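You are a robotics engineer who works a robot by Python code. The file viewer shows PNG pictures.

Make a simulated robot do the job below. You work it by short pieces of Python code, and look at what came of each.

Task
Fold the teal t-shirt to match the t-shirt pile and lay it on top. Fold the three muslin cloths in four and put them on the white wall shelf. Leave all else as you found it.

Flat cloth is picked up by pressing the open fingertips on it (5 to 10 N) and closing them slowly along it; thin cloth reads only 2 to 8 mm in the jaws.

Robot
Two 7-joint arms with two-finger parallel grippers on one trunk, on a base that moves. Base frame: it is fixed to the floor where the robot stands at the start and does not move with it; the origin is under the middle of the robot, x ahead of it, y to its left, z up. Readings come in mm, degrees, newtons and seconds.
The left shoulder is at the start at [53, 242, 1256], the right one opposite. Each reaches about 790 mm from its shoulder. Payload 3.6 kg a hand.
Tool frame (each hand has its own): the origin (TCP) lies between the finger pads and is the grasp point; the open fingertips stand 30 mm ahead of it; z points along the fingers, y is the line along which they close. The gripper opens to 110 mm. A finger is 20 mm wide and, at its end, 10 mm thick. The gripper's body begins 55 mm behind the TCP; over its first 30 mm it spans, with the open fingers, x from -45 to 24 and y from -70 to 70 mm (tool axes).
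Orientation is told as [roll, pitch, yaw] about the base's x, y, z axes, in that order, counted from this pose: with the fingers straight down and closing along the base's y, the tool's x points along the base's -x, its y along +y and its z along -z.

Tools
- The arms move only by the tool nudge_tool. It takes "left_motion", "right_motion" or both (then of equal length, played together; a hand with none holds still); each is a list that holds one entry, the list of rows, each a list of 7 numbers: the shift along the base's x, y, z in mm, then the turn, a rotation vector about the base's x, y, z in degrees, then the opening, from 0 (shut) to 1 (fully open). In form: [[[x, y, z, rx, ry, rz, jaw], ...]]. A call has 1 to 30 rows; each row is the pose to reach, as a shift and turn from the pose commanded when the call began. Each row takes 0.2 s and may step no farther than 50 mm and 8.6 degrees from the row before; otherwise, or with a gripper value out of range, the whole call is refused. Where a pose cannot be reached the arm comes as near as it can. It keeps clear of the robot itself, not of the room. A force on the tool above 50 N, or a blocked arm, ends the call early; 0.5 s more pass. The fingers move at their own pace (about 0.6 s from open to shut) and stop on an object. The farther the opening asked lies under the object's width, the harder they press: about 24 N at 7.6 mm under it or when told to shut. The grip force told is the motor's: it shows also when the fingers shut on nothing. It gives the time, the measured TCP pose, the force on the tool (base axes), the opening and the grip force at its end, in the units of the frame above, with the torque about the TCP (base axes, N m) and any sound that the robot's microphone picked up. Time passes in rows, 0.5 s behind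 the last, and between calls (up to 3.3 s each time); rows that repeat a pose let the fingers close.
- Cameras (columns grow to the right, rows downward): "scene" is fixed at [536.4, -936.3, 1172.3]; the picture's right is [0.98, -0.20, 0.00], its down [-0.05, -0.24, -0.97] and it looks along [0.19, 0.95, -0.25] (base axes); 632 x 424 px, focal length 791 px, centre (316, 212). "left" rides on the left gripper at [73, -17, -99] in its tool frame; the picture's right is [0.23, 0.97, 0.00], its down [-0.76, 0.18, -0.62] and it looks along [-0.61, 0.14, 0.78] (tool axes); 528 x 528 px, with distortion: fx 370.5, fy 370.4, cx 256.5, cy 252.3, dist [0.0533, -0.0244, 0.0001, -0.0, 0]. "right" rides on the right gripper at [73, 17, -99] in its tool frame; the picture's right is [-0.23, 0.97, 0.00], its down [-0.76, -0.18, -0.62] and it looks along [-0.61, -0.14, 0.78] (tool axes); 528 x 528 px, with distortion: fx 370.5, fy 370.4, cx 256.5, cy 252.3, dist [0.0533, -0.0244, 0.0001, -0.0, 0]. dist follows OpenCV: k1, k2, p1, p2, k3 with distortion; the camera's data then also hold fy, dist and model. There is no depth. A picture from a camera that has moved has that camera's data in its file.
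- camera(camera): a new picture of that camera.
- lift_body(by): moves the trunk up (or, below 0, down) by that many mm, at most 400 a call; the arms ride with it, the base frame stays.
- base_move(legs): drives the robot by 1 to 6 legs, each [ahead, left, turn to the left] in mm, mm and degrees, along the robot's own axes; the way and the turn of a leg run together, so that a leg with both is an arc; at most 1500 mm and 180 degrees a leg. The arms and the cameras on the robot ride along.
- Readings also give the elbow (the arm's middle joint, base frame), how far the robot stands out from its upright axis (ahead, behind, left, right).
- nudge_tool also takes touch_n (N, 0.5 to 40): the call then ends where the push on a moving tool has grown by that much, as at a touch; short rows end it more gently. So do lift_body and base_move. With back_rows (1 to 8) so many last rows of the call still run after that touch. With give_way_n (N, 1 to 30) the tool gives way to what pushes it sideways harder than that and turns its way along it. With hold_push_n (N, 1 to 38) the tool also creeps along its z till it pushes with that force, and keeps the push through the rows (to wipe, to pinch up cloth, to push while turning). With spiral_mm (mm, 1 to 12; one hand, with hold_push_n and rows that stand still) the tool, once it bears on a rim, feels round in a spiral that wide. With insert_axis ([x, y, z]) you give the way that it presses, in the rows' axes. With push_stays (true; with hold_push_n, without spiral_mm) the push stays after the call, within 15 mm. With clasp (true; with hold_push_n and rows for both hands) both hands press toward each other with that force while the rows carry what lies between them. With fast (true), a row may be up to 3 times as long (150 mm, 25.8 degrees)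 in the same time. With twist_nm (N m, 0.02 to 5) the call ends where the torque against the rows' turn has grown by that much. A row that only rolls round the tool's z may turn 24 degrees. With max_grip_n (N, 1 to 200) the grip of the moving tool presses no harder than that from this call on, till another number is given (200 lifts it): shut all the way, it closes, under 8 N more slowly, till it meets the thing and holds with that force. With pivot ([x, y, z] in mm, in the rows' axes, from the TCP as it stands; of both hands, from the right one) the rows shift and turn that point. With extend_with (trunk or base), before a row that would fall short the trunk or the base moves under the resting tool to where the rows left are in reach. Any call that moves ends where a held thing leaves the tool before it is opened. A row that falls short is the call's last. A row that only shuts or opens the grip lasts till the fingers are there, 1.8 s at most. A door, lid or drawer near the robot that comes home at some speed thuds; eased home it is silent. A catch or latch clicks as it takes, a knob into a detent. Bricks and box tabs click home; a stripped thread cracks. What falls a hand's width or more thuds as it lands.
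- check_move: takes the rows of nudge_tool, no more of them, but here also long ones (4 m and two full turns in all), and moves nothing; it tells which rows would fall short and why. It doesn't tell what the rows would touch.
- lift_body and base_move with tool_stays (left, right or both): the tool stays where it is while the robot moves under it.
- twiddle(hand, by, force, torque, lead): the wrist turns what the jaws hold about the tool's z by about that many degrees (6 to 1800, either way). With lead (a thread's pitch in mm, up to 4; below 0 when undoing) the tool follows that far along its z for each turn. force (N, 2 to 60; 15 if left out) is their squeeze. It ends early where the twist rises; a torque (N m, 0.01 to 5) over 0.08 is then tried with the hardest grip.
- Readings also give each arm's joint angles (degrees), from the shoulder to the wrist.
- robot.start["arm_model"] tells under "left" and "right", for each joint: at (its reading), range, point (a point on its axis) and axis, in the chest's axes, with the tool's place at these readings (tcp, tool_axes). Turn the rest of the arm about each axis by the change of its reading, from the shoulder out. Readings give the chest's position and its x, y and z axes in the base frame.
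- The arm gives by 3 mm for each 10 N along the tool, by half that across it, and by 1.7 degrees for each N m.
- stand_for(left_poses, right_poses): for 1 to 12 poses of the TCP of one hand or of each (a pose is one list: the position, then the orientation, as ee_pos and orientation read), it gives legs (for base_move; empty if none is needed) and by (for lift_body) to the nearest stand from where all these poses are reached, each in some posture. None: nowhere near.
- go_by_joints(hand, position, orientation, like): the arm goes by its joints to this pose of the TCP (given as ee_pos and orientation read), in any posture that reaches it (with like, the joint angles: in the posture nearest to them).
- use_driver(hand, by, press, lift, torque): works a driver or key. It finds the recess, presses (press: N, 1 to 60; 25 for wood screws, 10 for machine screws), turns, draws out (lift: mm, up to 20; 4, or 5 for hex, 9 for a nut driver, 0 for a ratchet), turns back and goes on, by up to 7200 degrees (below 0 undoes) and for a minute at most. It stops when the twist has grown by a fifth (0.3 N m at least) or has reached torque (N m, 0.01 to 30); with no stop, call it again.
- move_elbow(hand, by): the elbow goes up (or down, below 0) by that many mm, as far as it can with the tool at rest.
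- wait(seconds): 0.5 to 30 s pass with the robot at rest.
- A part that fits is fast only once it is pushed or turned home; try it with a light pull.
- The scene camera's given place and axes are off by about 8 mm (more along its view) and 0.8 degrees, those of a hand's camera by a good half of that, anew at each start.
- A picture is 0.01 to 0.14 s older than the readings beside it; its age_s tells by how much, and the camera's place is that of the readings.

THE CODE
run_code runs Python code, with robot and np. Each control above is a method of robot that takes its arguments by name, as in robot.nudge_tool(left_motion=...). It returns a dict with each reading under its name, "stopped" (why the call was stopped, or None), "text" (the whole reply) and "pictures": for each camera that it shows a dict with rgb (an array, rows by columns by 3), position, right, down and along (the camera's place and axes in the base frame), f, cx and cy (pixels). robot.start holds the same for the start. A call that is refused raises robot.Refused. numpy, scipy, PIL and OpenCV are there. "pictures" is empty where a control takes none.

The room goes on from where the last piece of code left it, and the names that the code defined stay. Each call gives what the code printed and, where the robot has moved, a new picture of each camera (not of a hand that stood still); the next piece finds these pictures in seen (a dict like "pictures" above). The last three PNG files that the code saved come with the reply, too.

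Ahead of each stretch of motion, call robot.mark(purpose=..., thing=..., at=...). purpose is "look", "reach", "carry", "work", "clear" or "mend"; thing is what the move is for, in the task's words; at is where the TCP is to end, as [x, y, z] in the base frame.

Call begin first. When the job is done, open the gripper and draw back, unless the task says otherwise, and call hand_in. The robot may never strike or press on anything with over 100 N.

Request:
begin()

```text
The code runs in /workdir/runs/start0.
time_s: 0.0
left_ee_pos: [456.1, 283.9, 913.7]
left_orientation: [-0.1, -0.5, 0.2]
left_force: [0.0, 0.0, 0.0]
left_wrist_torque: [0.0, 0.0, 0.0]
left_finger_gap: 110.0
left_finger_force: 0.1
left_joint angles: [-63.9, 146.8, 26.2, 99.8, 116.5, -43.2, 60.3]
left_elbow: [312.0, 402.0, 1328.0]
right_ee_pos: [405.5, -78.6, 914.0]
right_orientation: [-0.2, -0.2, -0.5]
right_force: [0.0, 0.0, 0.0]
right_wrist_torque: [0.0, 0.0, 0.0]
right_finger_gap: 110.0
right_finger_force: 0.0
right_joint angles: [95.0, 20.8, -118.4, 103.8, -118.5, 73.8, -115.0]
right_elbow: [353.0, -328.2, 1241.1]
trunk travel left (down, up): [-371.0, 392.0]
robot x, y, heading: [0.1, -2.3, -0.0]
stands out: [510.0, 270.0, 480.0, 400.0]
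chest position: [33.3, 0.1, 1257.9]
chest axes: [[0.9958, 0.0, -0.0917], [0.0, 1.0, -0.0001], [0.0917, 0.0001, 0.9958]]
at 0 s; pictures: scene, right, left
```

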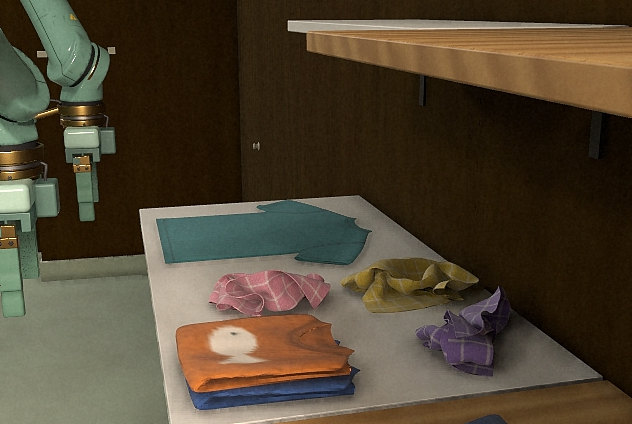

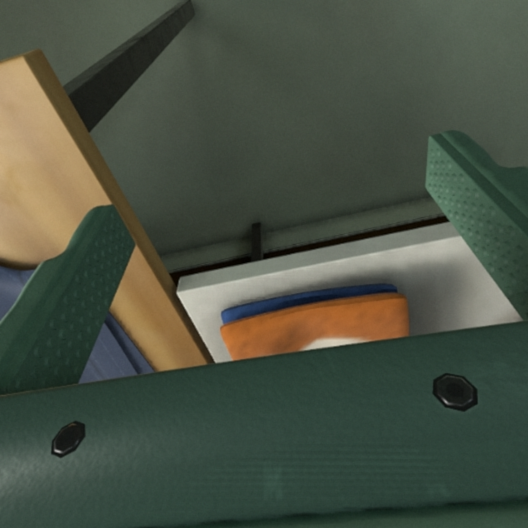

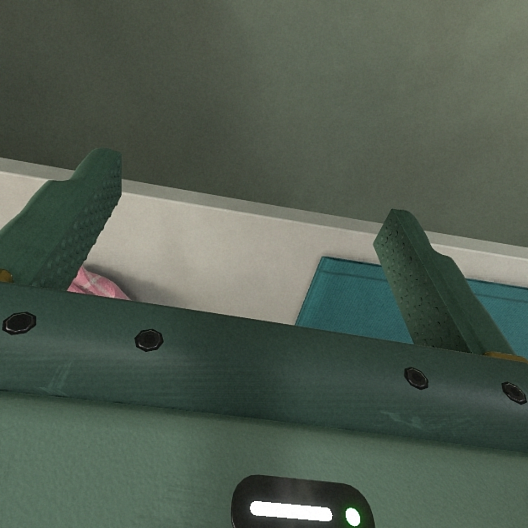

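```python
from PIL import Image
import cv2
S=robot.start
print(S.keys())
for k,p in S['pictures'].items():
    print(k,{a:(np.round(b,3).tolist() if a!='rgb' and not isinstance(b,str) else (b.shape if a=='rgb' else b)) for a,b in p.items()})
print(S['arm_model'])
im=Image.fromarray(S['pictures']['scene']['rgb']); im.resize((1896,1272),Image.LANCZOS).save('s0.png')
import os; print(os.getcwd(), os.listdir('.'))
```

```text
dict_keys(['stopped', 'text', 'time_s', 'left_ee_pos', 'left_orientation', 'left_force', 'left_wrist_torque', 'left_finger_gap', 'left_finger_force', 'left_joint angles', 'left_elbow', 'right_ee_pos', 'right_orientation', 'right_force', 'right_wrist_torque', 'right_finger_gap', 'right_finger_force', 'right_joint angles', 'right_elbow', 'trunk travel left (down, up)', 'robot x, y, heading', 'stands out', 'chest position', 'chest axes', 'pictures', 'arm_model'])
scene {'position': [536.4, -936.3, 1172.3], 'right': [0.98, -0.201, 0.0], 'down': [-0.05, -0.244, -0.968], 'along': [0.195, 0.949, -0.25], 'f': 791.2, 'cx': 316.0, 'cy': 212.0, 'age_s': 0.058, 'rgb': (424, 632, 3)}
right {'position': [332.0, -60.9, 1012.1], 'right': [0.235, 0.972, -0.004], 'down': [0.758, -0.181, 0.626], 'along': [0.608, -0.15, -0.78], 'f': 370.5, 'cx': 256.5, 'cy': 252.3, 'fy': 370.4, 'dist': [0.053, -0.024, 0.0, -0.0, 0.0], 'model': 'radial', 'age_s': 0.049, 'rgb': (528, 528, 3)}
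left {'position': [382.7, 266.3, 1012.0], 'right': [-0.231, 0.973, -0.006], 'down': [0.756, 0.183, 0.629], 'along': [0.613, 0.141, -0.778], 'f': 370.5, 'cx': 256.5, 'cy': 252.3, 'fy': 370.4, 'dist': [0.053, -0.024, 0.0, -0.0, 0.0], 'model': 'radial', 'age_s': 0.027, 'rgb': (528, 528, 3)}
{'left': {'at': [-63.86, 146.77, 26.16, 99.83, 116.48, -43.23, 60.29], 'range': [[-66.0, 170.0], [-23.0, 147.0], [-147.0, 147.0], [2.0, 144.0], [-164.0, 164.0], [-164.0, 164.0], [-172.0, 172.0]], 'point': [[19.3, 173.6, 0.2], [19.3, 241.6, 0.2], [89.6, 292.9, 34.8], [271.4, 401.8, 95.0], [339.9, 373.6, 32.8], [433.0, 284.1, -114.4], [438.5, 284.0, -169.2]], 'axis': [[0.0, -1.0, -0.0001], [0.441, 0.0001, -0.8975], [-0.7508, -0.5479, -0.3689], [-0.247, 0.7509, -0.6125], [-0.4754, 0.4569, 0.7518], [-0.7969, -0.431, 0.4233], [-0.1001, 0.0018, 0.995]], 'slides': [False, False, False, False, False, False, False], 'tcp': [452.0, 283.8, -303.5], 'tool_axes': [[-0.995, -0.0037, -0.1001], [-0.0035, 1.0, -0.0022], [0.1001, -0.0018, -0.995]]}, 'right': {'at': [94.96, 20.76, -118.39, 103.83, -118.46, 73.76, -114.99], 'range': [[-66.0, 170.0], [-23.0, 147.0], [-147.0, 147.0], [2.0, 144.0], [-164.0, 164.0], [-164.0, 164.0], [-172.0, 172.0]], 'point': [[19.3, -173.8, 0.2], [19.3, -241.8, 0.2], [106.5, -275.0, 7.8], [320.2, -328.4, 12.5], [360.0, -251.3, -30.0], [383.4, -78.3, -118.7], [388.6, -78.4, -173.5]], 'axis': [[0.0, -1.0, -0.0001], [0.0869, 0.0001, -0.9962], [0.9315, -0.3545, 0.0812], [0.0914, 0.4445, 0.8911], [0.1192, 0.8836, -0.4529], [-0.7307, 0.3709, -0.5731], [0.095, -0.0026, -0.9955]], 'slides': [False, False, False, False, False, False, False], 'tcp': [401.4, -78.8, -307.9], 'tool_axes': [[-0.9955, 0.008, -0.095], [0.0083, 1.0, -0.0019], [0.095, -0.0026, -0.9955]]}}
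/workdir/runs/start0 ['now.json', '.link', 's0.png', '.new', '.mark', '.shown', 'printed.txt', 'pics']
at 0 s; pictures: s0.png
```

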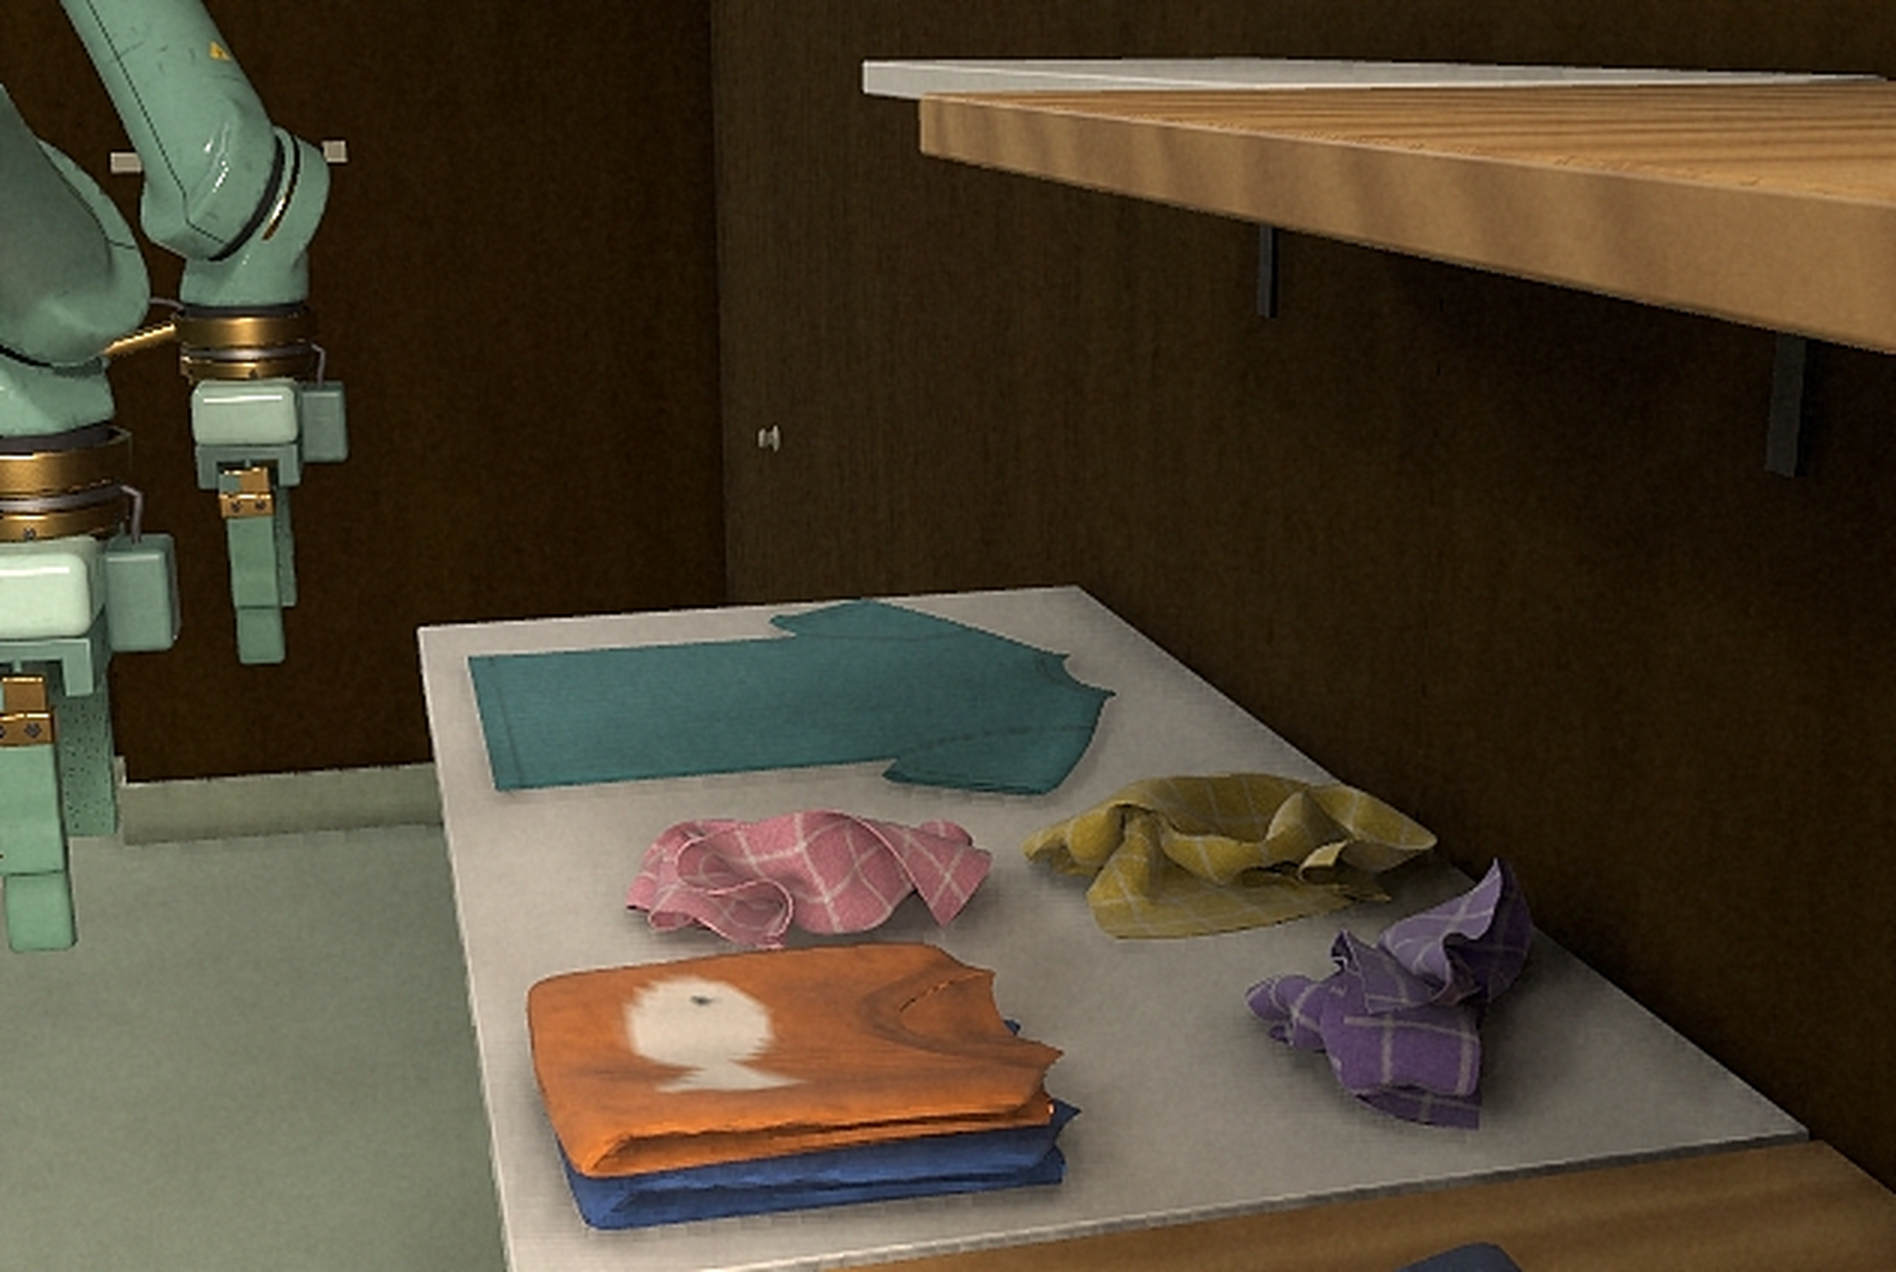

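```python
def ray(p,u,v):
    if 'dist' in p and p['dist'] is not None:
        K=np.array([[p['f'],0,p['cx']],[0,p.get('fy',p['f']),p['cy']],[0,0,1]])
        x,y=cv2.undistortPoints(np.array([[[u,v]]],float),K,np.array(p['dist'],float))[0,0]
    else:
        x,y=(u-p['cx'])/p['f'],(v-p['cy'])/p['f']
    d=np.array(p['along'])+x*np.array(p['right'])+y*np.array(p['down'])
    return np.array(p['position'],float),d/np.linalg.norm(d)
def onz(p,u,v,z):
    o,d=ray(p,u,v); return o+d*(z-o[2])/d[2]
def tri(*obs):
    A=np.zeros((3,3));b=np.zeros(3);rs=[ray(*o) for o in obs]
    for o,d in rs:
        M=np.eye(3)-np.outer(d,d);A+=M;b+=M@o
    X=np.linalg.solve(A,b)
    return X.round(1),[round(float(np.linalg.norm(np.cross(X-o,d))),1) for o,d in rs]
def proj(p,X):
    X=np.atleast_2d(np.array(X,float))-np.array(p['position'])
    c=np.stack([X@np.array(p['right']),X@np.array(p['down']),X@np.array(p['along'])],1)
    x=c[:,0]/c[:,2];y=c[:,1]/c[:,2]
    if 'dist' in p and p['dist'] is not None:
        k=p['dist'];r2=np.minimum(x*x+y*y,2.0);s=1+k[0]*r2+k[1]*r2*r2;x=x*s;y=y*s
    u=x*p['f']+p['cx'];v=y*p.get('fy',p['f'])+p['cy']
    u[c[:,2]<=1]=-1e4
    return np.stack([u,v],1)
P0=S['pictures']
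print(tri((P0['scene'],165.7,263.3),(P0['left'],322,257)))
print(tri((P0['scene'],196,392),(P0['right'],222,325)))
print(tri((P0['scene'],198,408),(P0['right'],222,311)))
for k in ['left','right']:
    Image.fromarray(P0[k]['rgb']).resize((1056,1056),Image.LANCZOS).rotate(0).save(k+'0.png')
```

```text
(array([553.4, 361.5, 764.2]), [13.3, 13.3])
(array([ 572.7, -156.9,  784. ]), [10.3, 10.3])
(array([ 574.2, -158.8,  765.7]), [10.1, 10.1])
at 0 s; pictures: left0.png, right0.png
```

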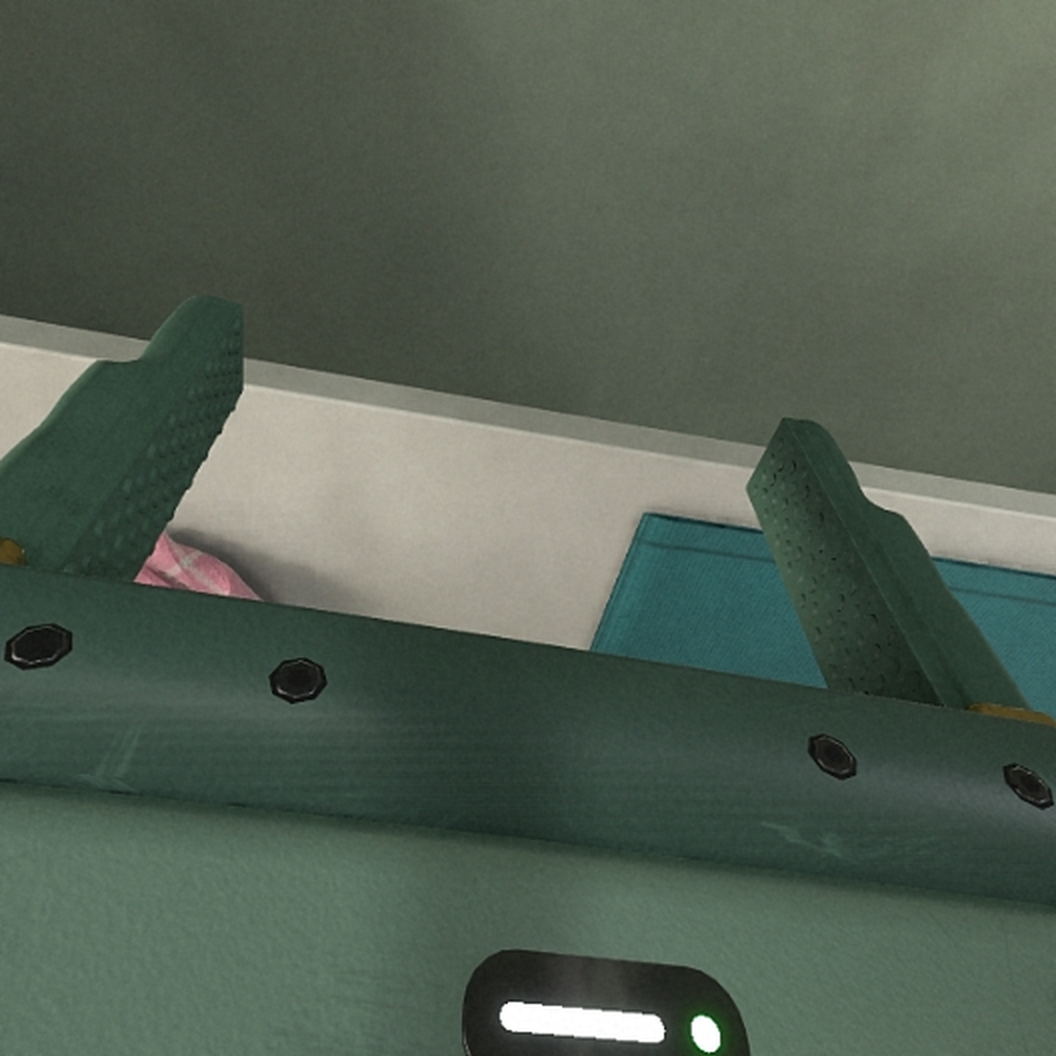

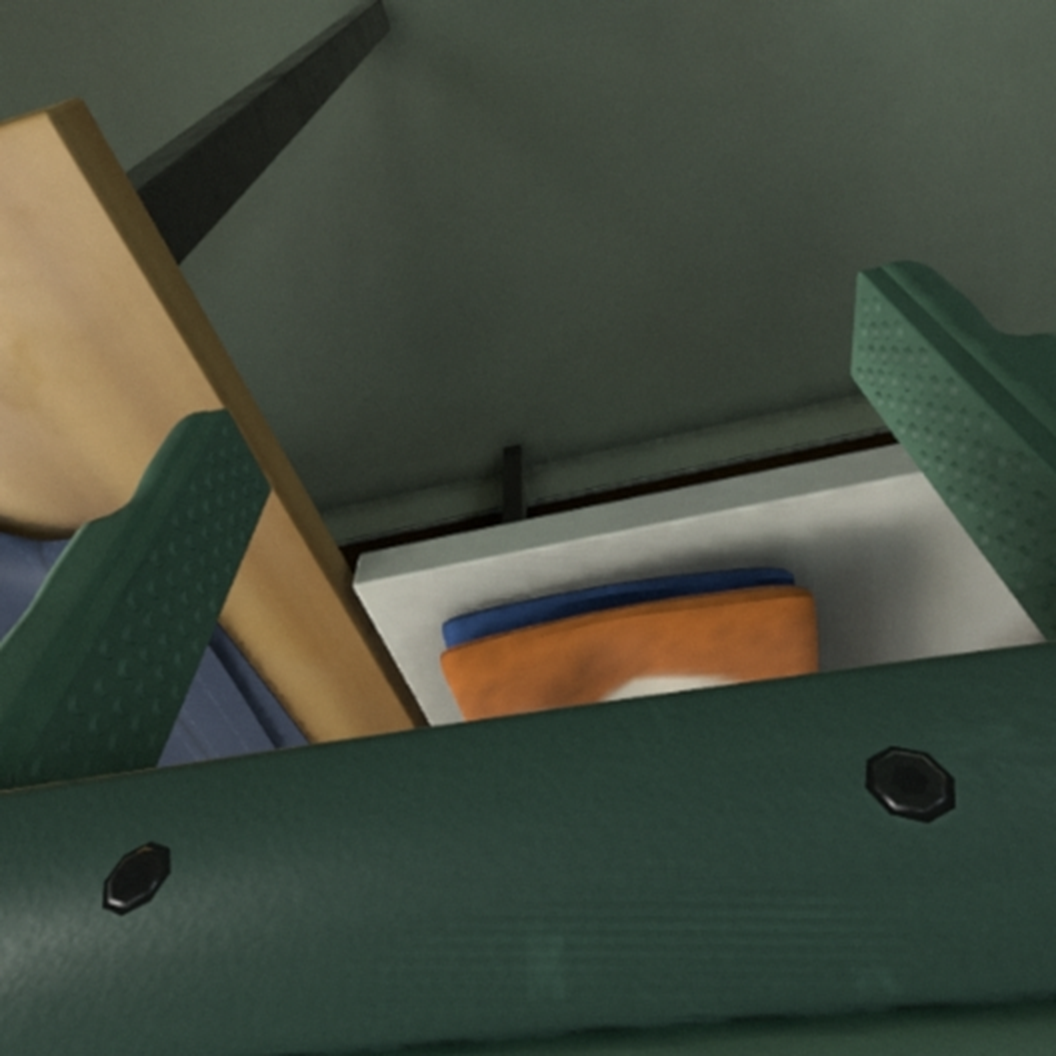

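```python
from scipy.spatial.transform import Rotation as Rot
R0=np.diag([-1.,1,-1])
def Rof(o): return Rot.from_euler('xyz',o,degrees=True).as_matrix()@R0
def tips(pos,o,gap):
    R=Rof(o);out=[]
    for sy in (-1,1):
        for sx in (-1,1):
            out.append(np.array(pos)+R@np.array([10*sx,sy*(gap/2+10),30]))
    return np.array(out)
for h in ['left','right']:
    T=tips(S[h+'_ee_pos'],S[h+'_orientation'],110)
    print(h,T.round(0).tolist(),(proj(P0['scene'],T)*3).round(0).tolist())
def topview(p,z,x0=450,x1=1200,y0=-350,y1=950,s=1.0,grid=True,name=None):
    # picture: up = +x, left = +y
    xs=np.arange(x1,x0,-1/s);ys=np.arange(y1,y0,-1/s)
    X,Y=np.meshgrid(xs,ys,indexing='ij')
    uv=proj(p,np.stack([X.ravel(),Y.ravel(),np.full(X.size,z)],1)).astype(np.float32)
    im=cv2.remap(np.ascontiguousarray(p['rgb']),uv[:,0].reshape(X.shape)-.5,uv[:,1].reshape(X.shape)-.5,cv2.INTER_CUBIC)
    if grid:
        g=im.copy()
        st=50 if s>=1.5 else 100
        for x in range(int(np.ceil(x0/st)*st),int(x1),st):
            r=int((x1-x)*s);cv2.line(g,(0,r),(im.shape[1],r),(255,255,0),1);cv2.putText(im,str(x),(2,r-2),0,.45,(255,255,255),1,cv2.LINE_AA);cv2.putText(g,str(x),(2,r-2),0,.45,(255,255,255),1,cv2.LINE_AA)
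        for y in range(int(np.ceil(y0/st)*st),int(y1),st):
            c=int((y1-y)*s);cv2.line(g,(c,0),(c,im.shape[0]),(255,255,0),1);cv2.putText(im,str(y),(c+2,12),0,.45,(255,255,255),1,cv2.LINE_AA);cv2.putText(g,str(y),(c+2,12),0,.45,(255,255,255),1,cv2.LINE_AA)
        im=cv2.addWeighted(im,.7,g,.3,0)
    if name: Image.fromarray(im).save(name)
    return im
topview(P0['scene'],755,s=1.3,name='top.png');
for n,(u,v) in dict(t1=(418,629),t2=(1078,586),t3=(1808,1134),t4=(512,1268)).items(): print(n,onz(P0['scene'],u/3,v/3,755).round())
```

```text
left [[467.0, 219.0, 884.0], [447.0, 219.0, 884.0], [466.0, 349.0, 884.0], [446.0, 349.0, 884.0]] [[330.0, 637.0], [287.0, 639.0], [340.0, 578.0], [302.0, 580.0]]
right [[415.0, -144.0, 884.0], [395.0, -144.0, 884.0], [416.0, -14.0, 884.0], [396.0, -14.0, 884.0]] [[123.0, 907.0], [60.0, 911.0], [169.0, 790.0], [115.0, 793.0]]
t1 [496. 745. 755.]
t2 [990. 780. 755.]
t3 [1033. -176.  755.]
t4 [ 538. -179.  755.]
at 0 s; pictures: top.png
```

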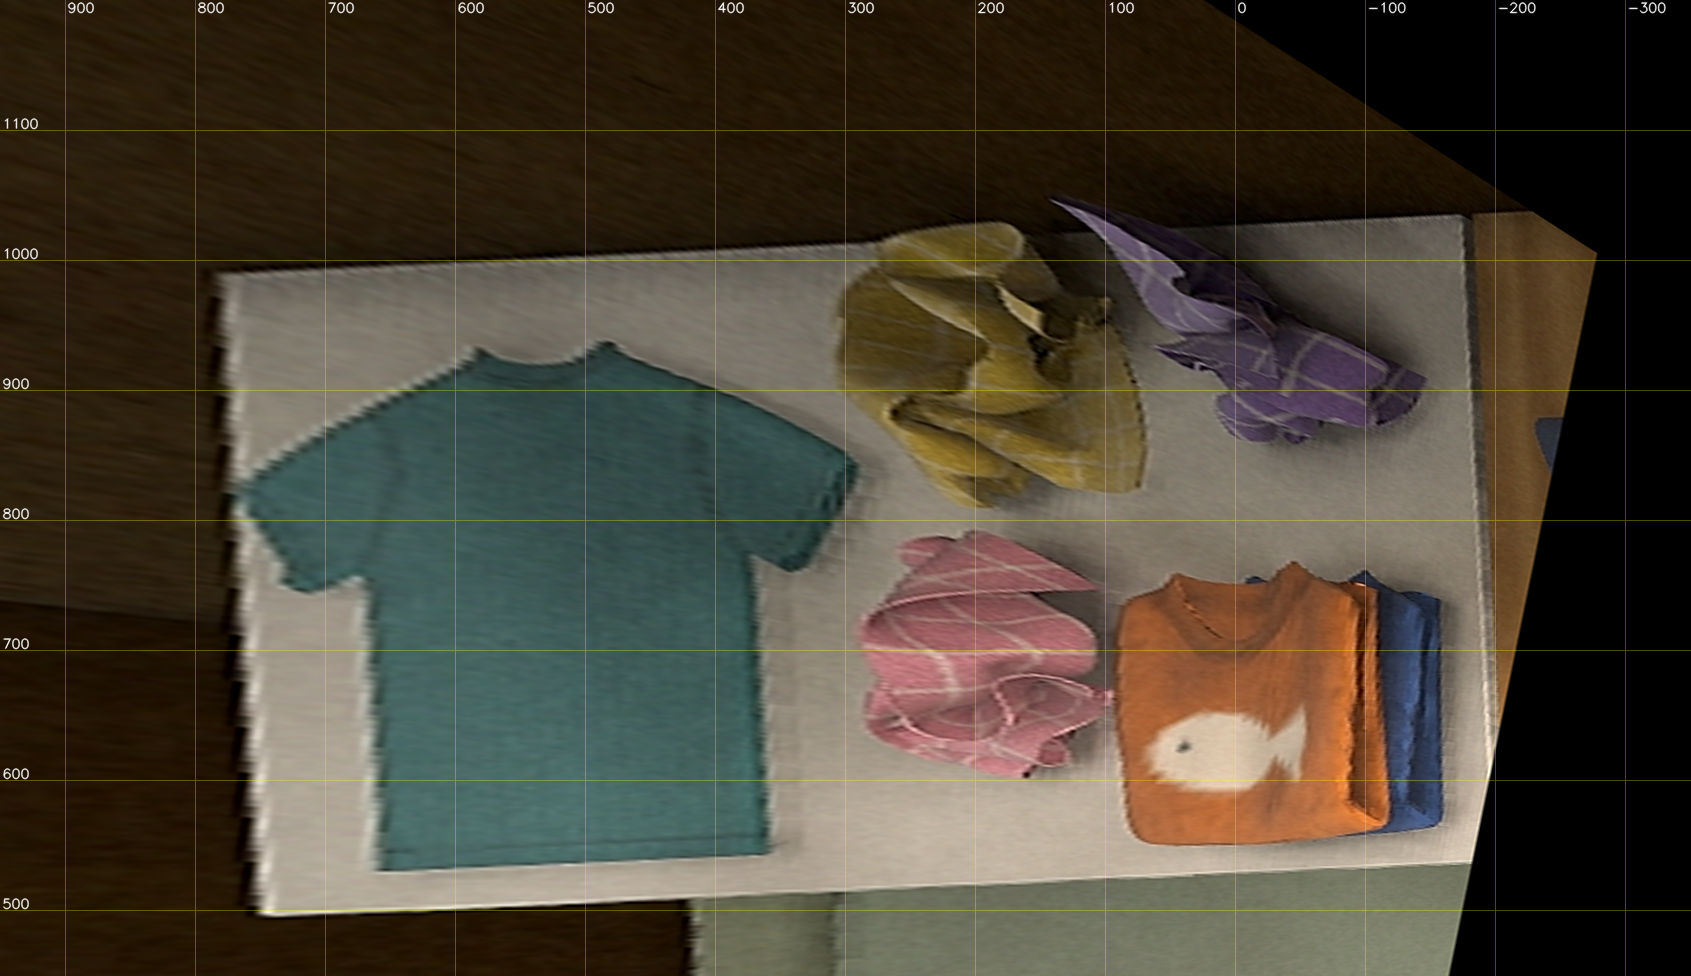

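```python
def crop(p,u0,v0,u1,v1,k,name,gam=1.0,ticks=True):
    a=p['rgb'][v0:v1,u0:u1].astype(np.float32)/255
    a=(a**gam*255).astype(np.uint8)
    im=cv2.resize(a,None,fx=k,fy=k,interpolation=cv2.INTER_CUBIC)
    if ticks:
        st=10 if k>=5 else 20
        for u in range(-(-u0//st)*st,u1,st):
            c=int((u-u0)*k);cv2.line(im,(c,0),(c,8),(255,255,0),1);cv2.putText(im,str(u),(c-10,20),0,.38,(255,255,0),1,cv2.LINE_AA)
        for v in range(-(-v0//st)*st,v1,st):
            r=int((v-v0)*k);cv2.line(im,(0,r),(8,r),(255,255,0),1);cv2.putText(im,str(v),(10,r+4),0,.38,(255,255,0),1,cv2.LINE_AA)
    if name: Image.fromarray(im).save(name)
    return im
crop(P0['scene'],160,300,380,424,8,'c1.png',.8)
crop(P0['scene'],270,0,632,170,5,'c2.png',.6)
crop(P0['scene'],0,140,170,330,7,'c3.png',.8);
```

```text
at 0 s; pictures: c1.png, c2.png, c3.png
```

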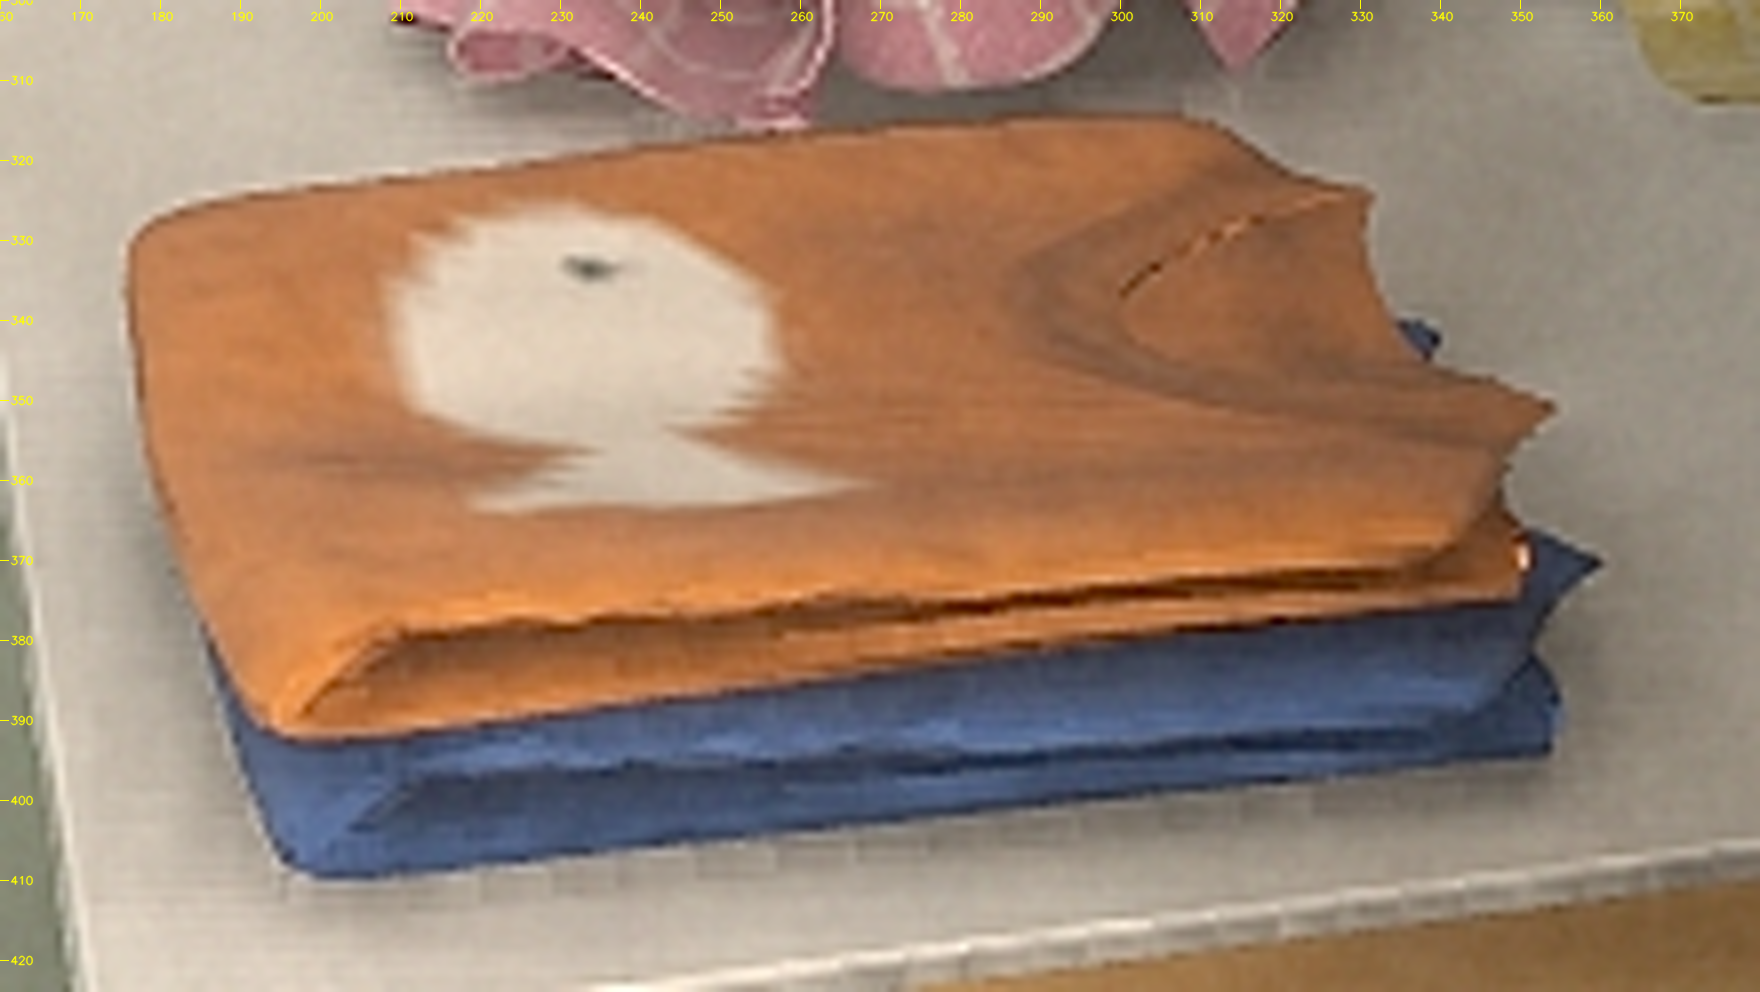

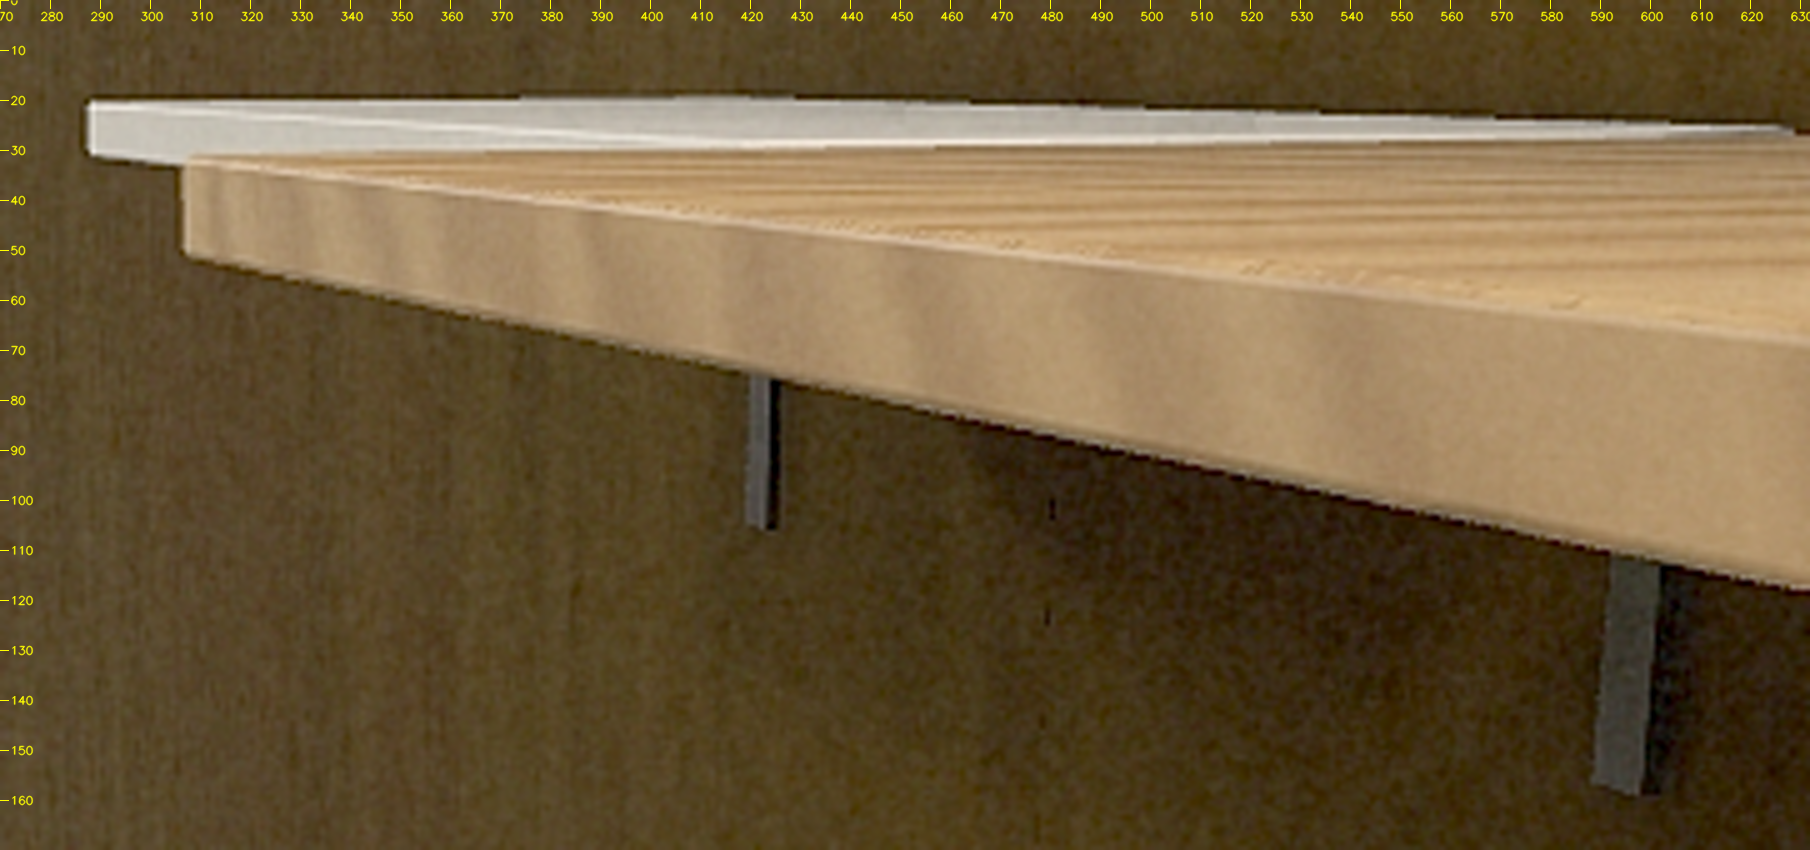

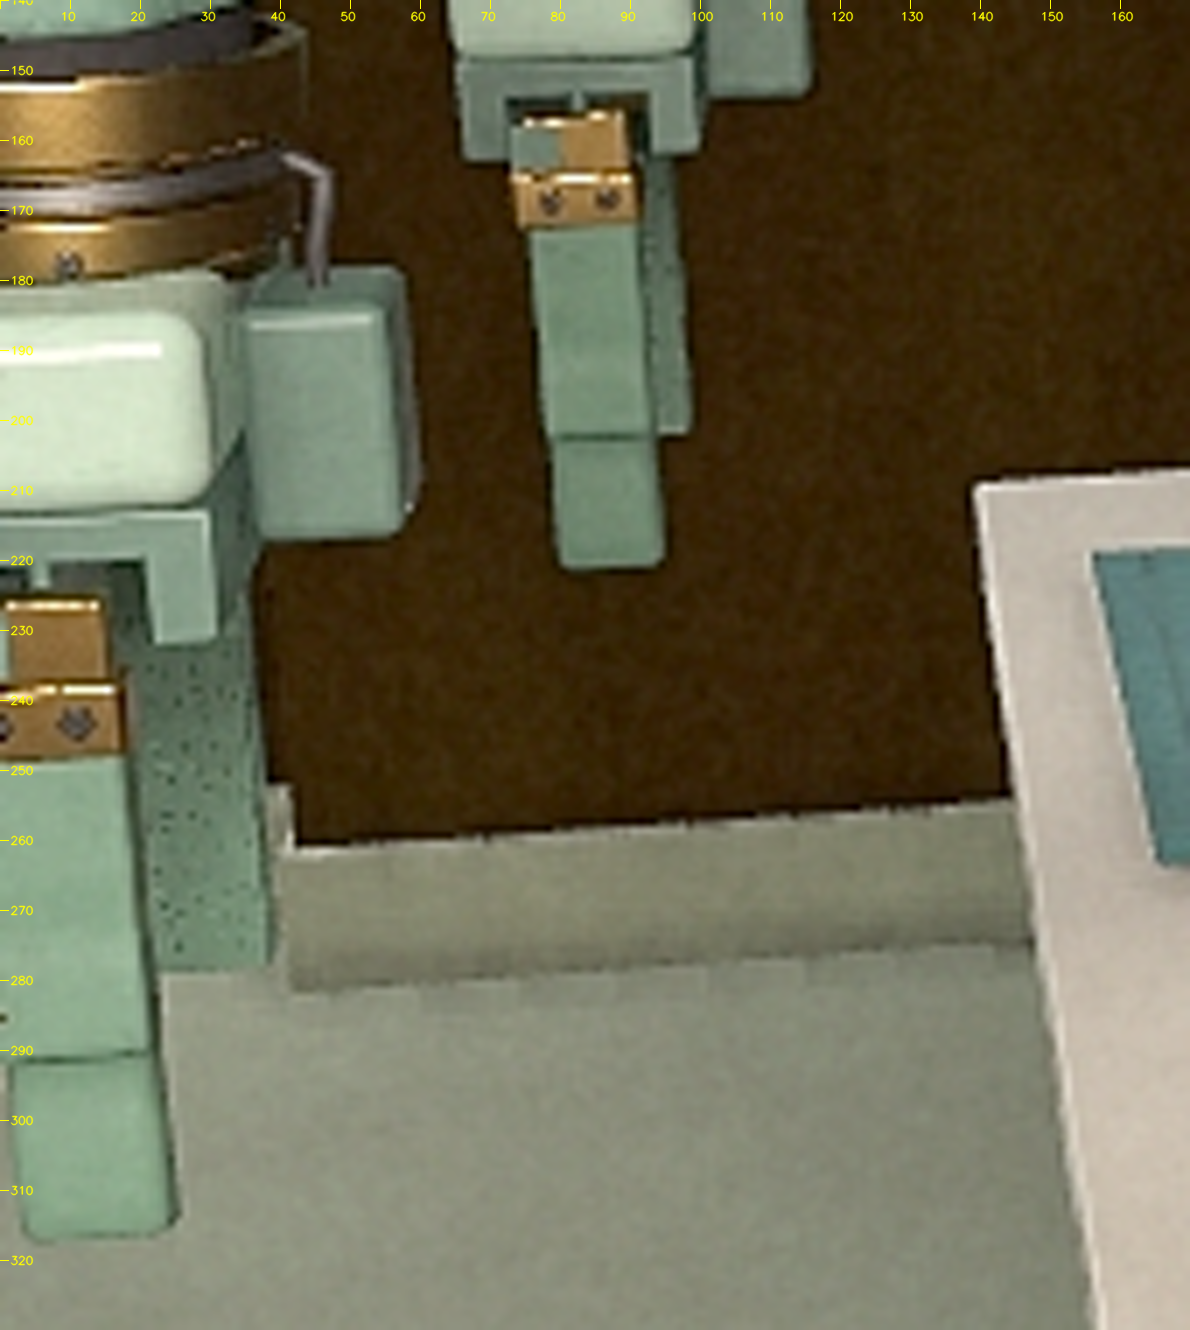

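```python
from scipy.optimize import least_squares
def adj(p,a):
    R=Rot.from_rotvec(np.radians(a[3:6])).as_matrix();q=dict(p)
    q['position']=np.array(p['position'])+a[:3]
    for k in('right','down','along'):q[k]=R@np.array(p[k])
    return q
def toolpt(r,h,v): return np.array(r[h+'_ee_pos'])+Rof(r[h+'_orientation'])@np.array(v,float)
SC0=P0['scene']
sobs=[(toolpt(S,'left',[-10,-65,30]),(95,221)),(toolpt(S,'left',[10,-65,30]),(79.7,221.6)),(toolpt(S,'left',[-10,55,30]),(99,202)),
      (toolpt(S,'right',[-10,-65,30]),(25.5,316)),(toolpt(S,'right',[10,-65,30]),(3.2,317.3)),(toolpt(S,'right',[-10,55,30]),(39,278.3))]
def res(x):
    sc=adj(SC0,x[:6]);L=adj(P0['left'],x[6:12]);Rr=adj(P0['right'],x[12:18])
    z,yaw,xf,xb,yl,yr=x[18:24];c,s=np.cos(np.radians(yaw)),np.sin(np.radians(yaw))
    def T(P): return np.array([c*P[0]+s*P[1],-s*P[0]+c*P[1]])
    r=list(x[:3]/8)+list(x[3:6]/.8)+list(x[6:9]/4)+list(x[9:12]/.5)+list(x[12:15]/4)+list(x[15:18]/.5)
    for X,uv in sobs: r+=list((proj(sc,X)[0]-uv)/2.5)
    a=T(onz(sc,139.2,209,z));r+=[(a[0]-xf)/1.5,(a[1]-yl)/4]
    a=T(onz(sc,359.5,195.2,z));r+=[(a[0]-xb)/1.5,(a[1]-yl)/4]
    a=T(onz(sc,602.7,377,z));r+=[(a[0]-xb)/1.5,(a[1]-yr)/2]
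    a=T(onz(sc,171,424,z));r+=[(a[0]-xf)/1.5]
    a=T(onz(sc,235,423.5,z));r+=[(a[1]-yr)/2]
    a=T(onz(Rr,178,292,z));r+=[(a[0]-xf)/1.5,(a[1]-yr)/1.5]
    a=T(onz(Rr,459,236,z));r+=[(a[0]-xf)/1.5]
    a=T(onz(L,0,171.5,z));r+=[(a[0]-xf)/1.5]
    a=T(onz(L,528,261.5,z));r+=[(a[0]-xf)/1.5]
    r+=list((onz(L,322,257,z+3)-onz(sc,165.3,263,z+3))[:2]/[1.5,4])
    return np.array(r)
x0=np.r_[np.zeros(18),755,0,520,1020,760,-190]
f=least_squares(res,x0);print(f.x.round(1),f.fun.round(1))
SA=f.x[:6].copy();ZT=f.x[18]
def sc(p=None):
    q=adj(SC0,SA)
    if p is not None:q['rgb']=p['rgb']
    return q
topview(sc(),ZT+3,s=1.3,name='top.png');
xb=f.x[21];yaw=np.radians(f.x[19])
def onx(p,u,v,x):
    o,d=ray(p,u,v);n=np.array([np.cos(yaw),np.sin(yaw),0]);return o+d*(x-o@n)/(d@n)
for n,uv in dict(wfarback=(424,19),wnearback=(628,25.5),br1=(425,106),br2=(600,160)).items(): print(n,onx(sc(),*uv,xb+5).round())
```

```text
[ 5.2000e+00  3.3000e+00  9.7000e+00  1.0000e-01  2.0000e-01 -9.0000e-01
 -1.6000e+00 -6.0000e-01 -8.0000e-01  1.0000e-01  1.0000e-01 -3.0000e-01
 -5.0000e-01  2.0000e-01 -6.0000e-01  0.0000e+00  1.0000e-01 -0.0000e+00
  7.6340e+02  1.7000e+00  5.4790e+02  1.0453e+03  7.5360e+02 -2.0720e+02] [ 0.6  0.4  1.2  0.1  0.2 -1.1 -0.4 -0.2 -0.2  0.2  0.3 -0.5 -0.1  0.
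 -0.1  0.1  0.1 -0.   0.   0.1  0.4  0.2 -0.2  0.1 -0.5 -0.2  0.  -0.
  0.1 -0.3 -0.4 -0.3  0.2  0.3 -0.2 -0.3 -0.2  0.3  0.1 -0.  -0.   0.4
  0.1 -0.4  0.1]
wfarback [1038.  431. 1163.]
wnearback [1055. -155. 1163.]
br1 [1039.  413. 1012.]
br2 [1055. -126. 1012.]
at 0 s; pictures: top.png
```

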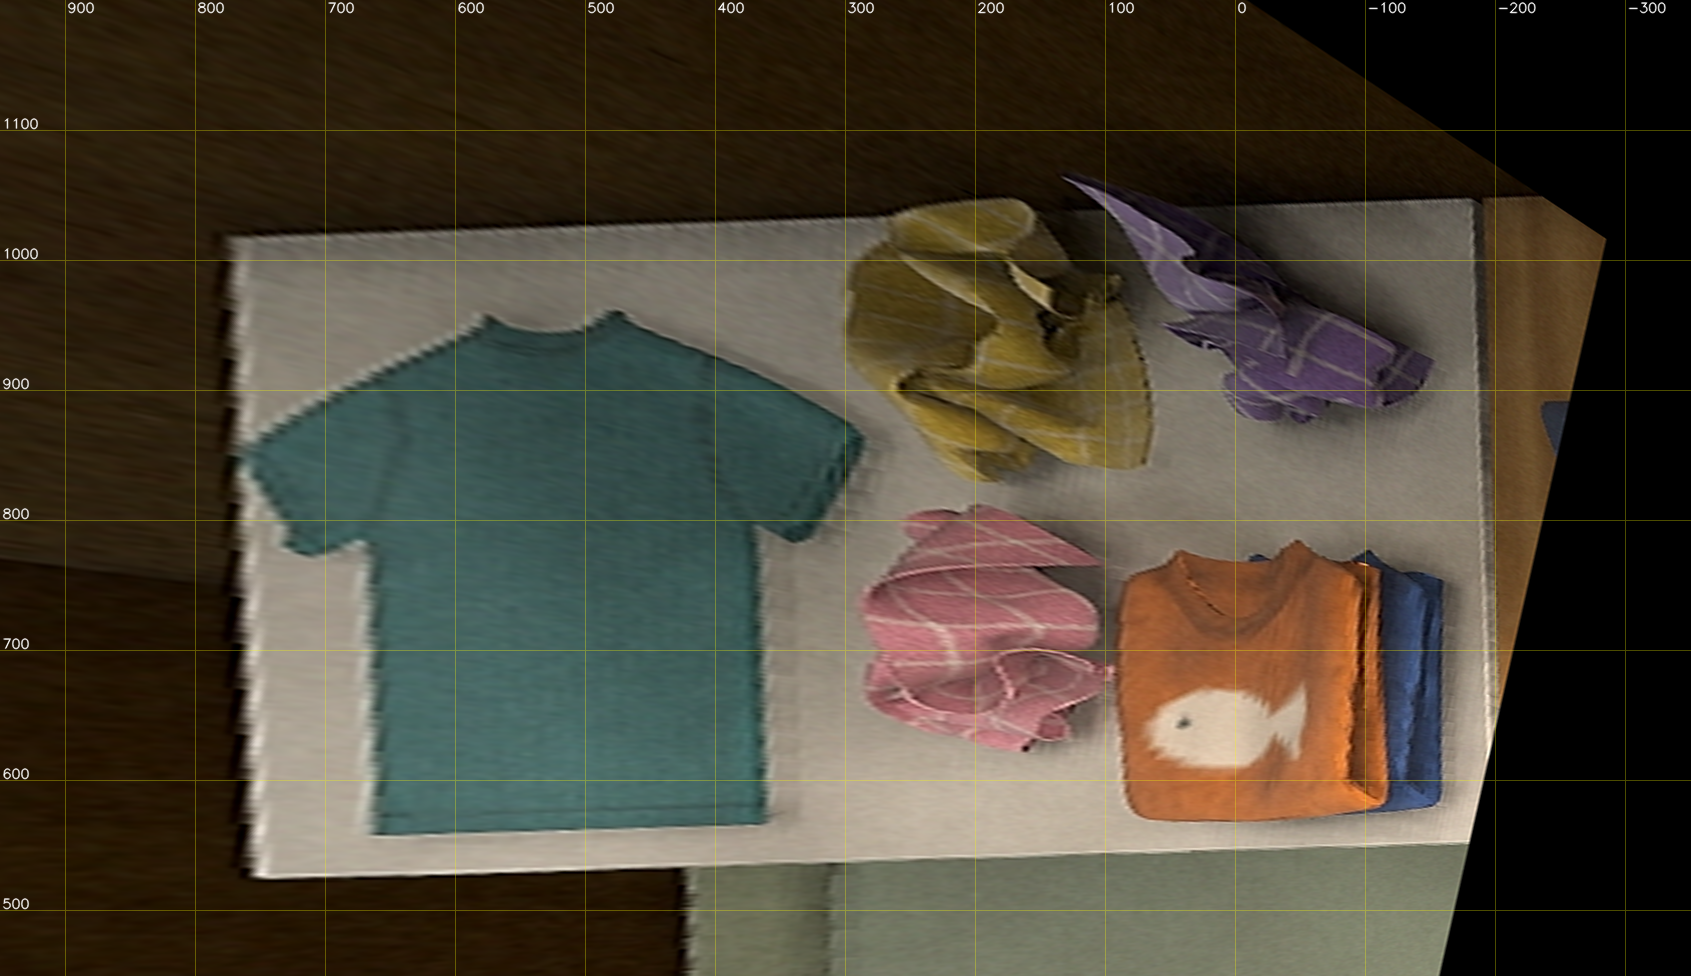

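```python
np.set_printoptions(suppress=True,linewidth=160)
def ony(p,u,v,y):
    o,d=ray(p,u,v);return o+d*(y-o[1])/d[1]
for uv in[(287.5,20.3),(287.5,31)]:print('shelf far front',ony(sc(),*uv,424).round())
print('shelf near front',ony(sc(),420,29,-162).round())
for n,uv,z in[('blue nl',(198,409),2),('blue nr',(354,394),2),('or nl',(195,391),20),('or nr',(350,374),20),('or top nr',(342,366),32),('or far l',(179,327),32),('or far r',(311,315),32),('neck1',(331,324),32),('neck2',(354.5,351),32)]:
    print(n,onz(sc(),*uv,ZT+z).round())
R_=adj(P0['right'],f.x[12:18])
for n,uv,z in[('blue a',(222,313),6),('blue b',(397,286),6),('or a',(221,327),24),('or b',(406,296),24)]: print(n,onz(R_,*uv,ZT+z).round())
for n,uv in dict(hemR=(165.3,263),hemL=(156,218.8),pitR=(298.5,253.5),cuffR1=(294,258.7),cuffR2=(351,264.7),neckR=(372,231),neckL=(356,218.3),cuffL2=(290,199.5),cuffL1=(256.5,206.5),pitL=(265,212)).items(): print(n,onz(sc(),*uv,ZT+3).round())
print(robot.stand_for(left_poses=[[575,372,793,0,0,0],[820,745,793,0,0,0],[920,590,793,0,0,0]],right_poses=[[825,307,793,0,0,0],[570,665,793,0,0,0],[920,455,793,0,0,0]]))
print(robot.check_move(left_motion=[[[50,100,0,0,0,0,1]]]))
```

```text
shelf far front [ 792.  424. 1163.]
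shelf far front [ 792.  424. 1145.]
shelf near front [ 818. -162. 1162.]
blue nl [ 583. -153.  765.]
blue nr [ 755. -157.  765.]
or nl [ 581. -146.  783.]
or nr [ 754. -143.  783.]
or top nr [ 744. -146.  795.]
or far l [572.   8. 795.]
or far r [742.  10. 795.]
neck1 [760. -25. 795.]
neck2 [ 768. -110.  795.]
blue a [ 585. -157.  769.]
blue b [587.   6. 769.]
or a [ 584. -156.  787.]
or b [581.   8. 787.]
hemR [566. 365. 766.]
hemL [558. 665. 766.]
pitR [796. 367. 766.]
cuffR1 [783. 339. 766.]
cuffR2 [869. 286. 766.]
neckR [962. 477. 766.]
neckL [957. 576. 766.]
cuffL2 [856. 768. 766.]
cuffL1 [773. 721. 766.]
pitL [784. 669. 766.]
{'stopped': None, 'text': 'legs: [[300.0, 525.0, 0.0]]\nby: -200.0', 'legs': [[300.0, 525.0, 0.0]], 'by': -200.0, 'pictures': {}}
{'stopped': None, 'text': 'every row is in reach', 'every row is in reach': '', 'pictures': {}}
at 0 s; pictures: scene
```

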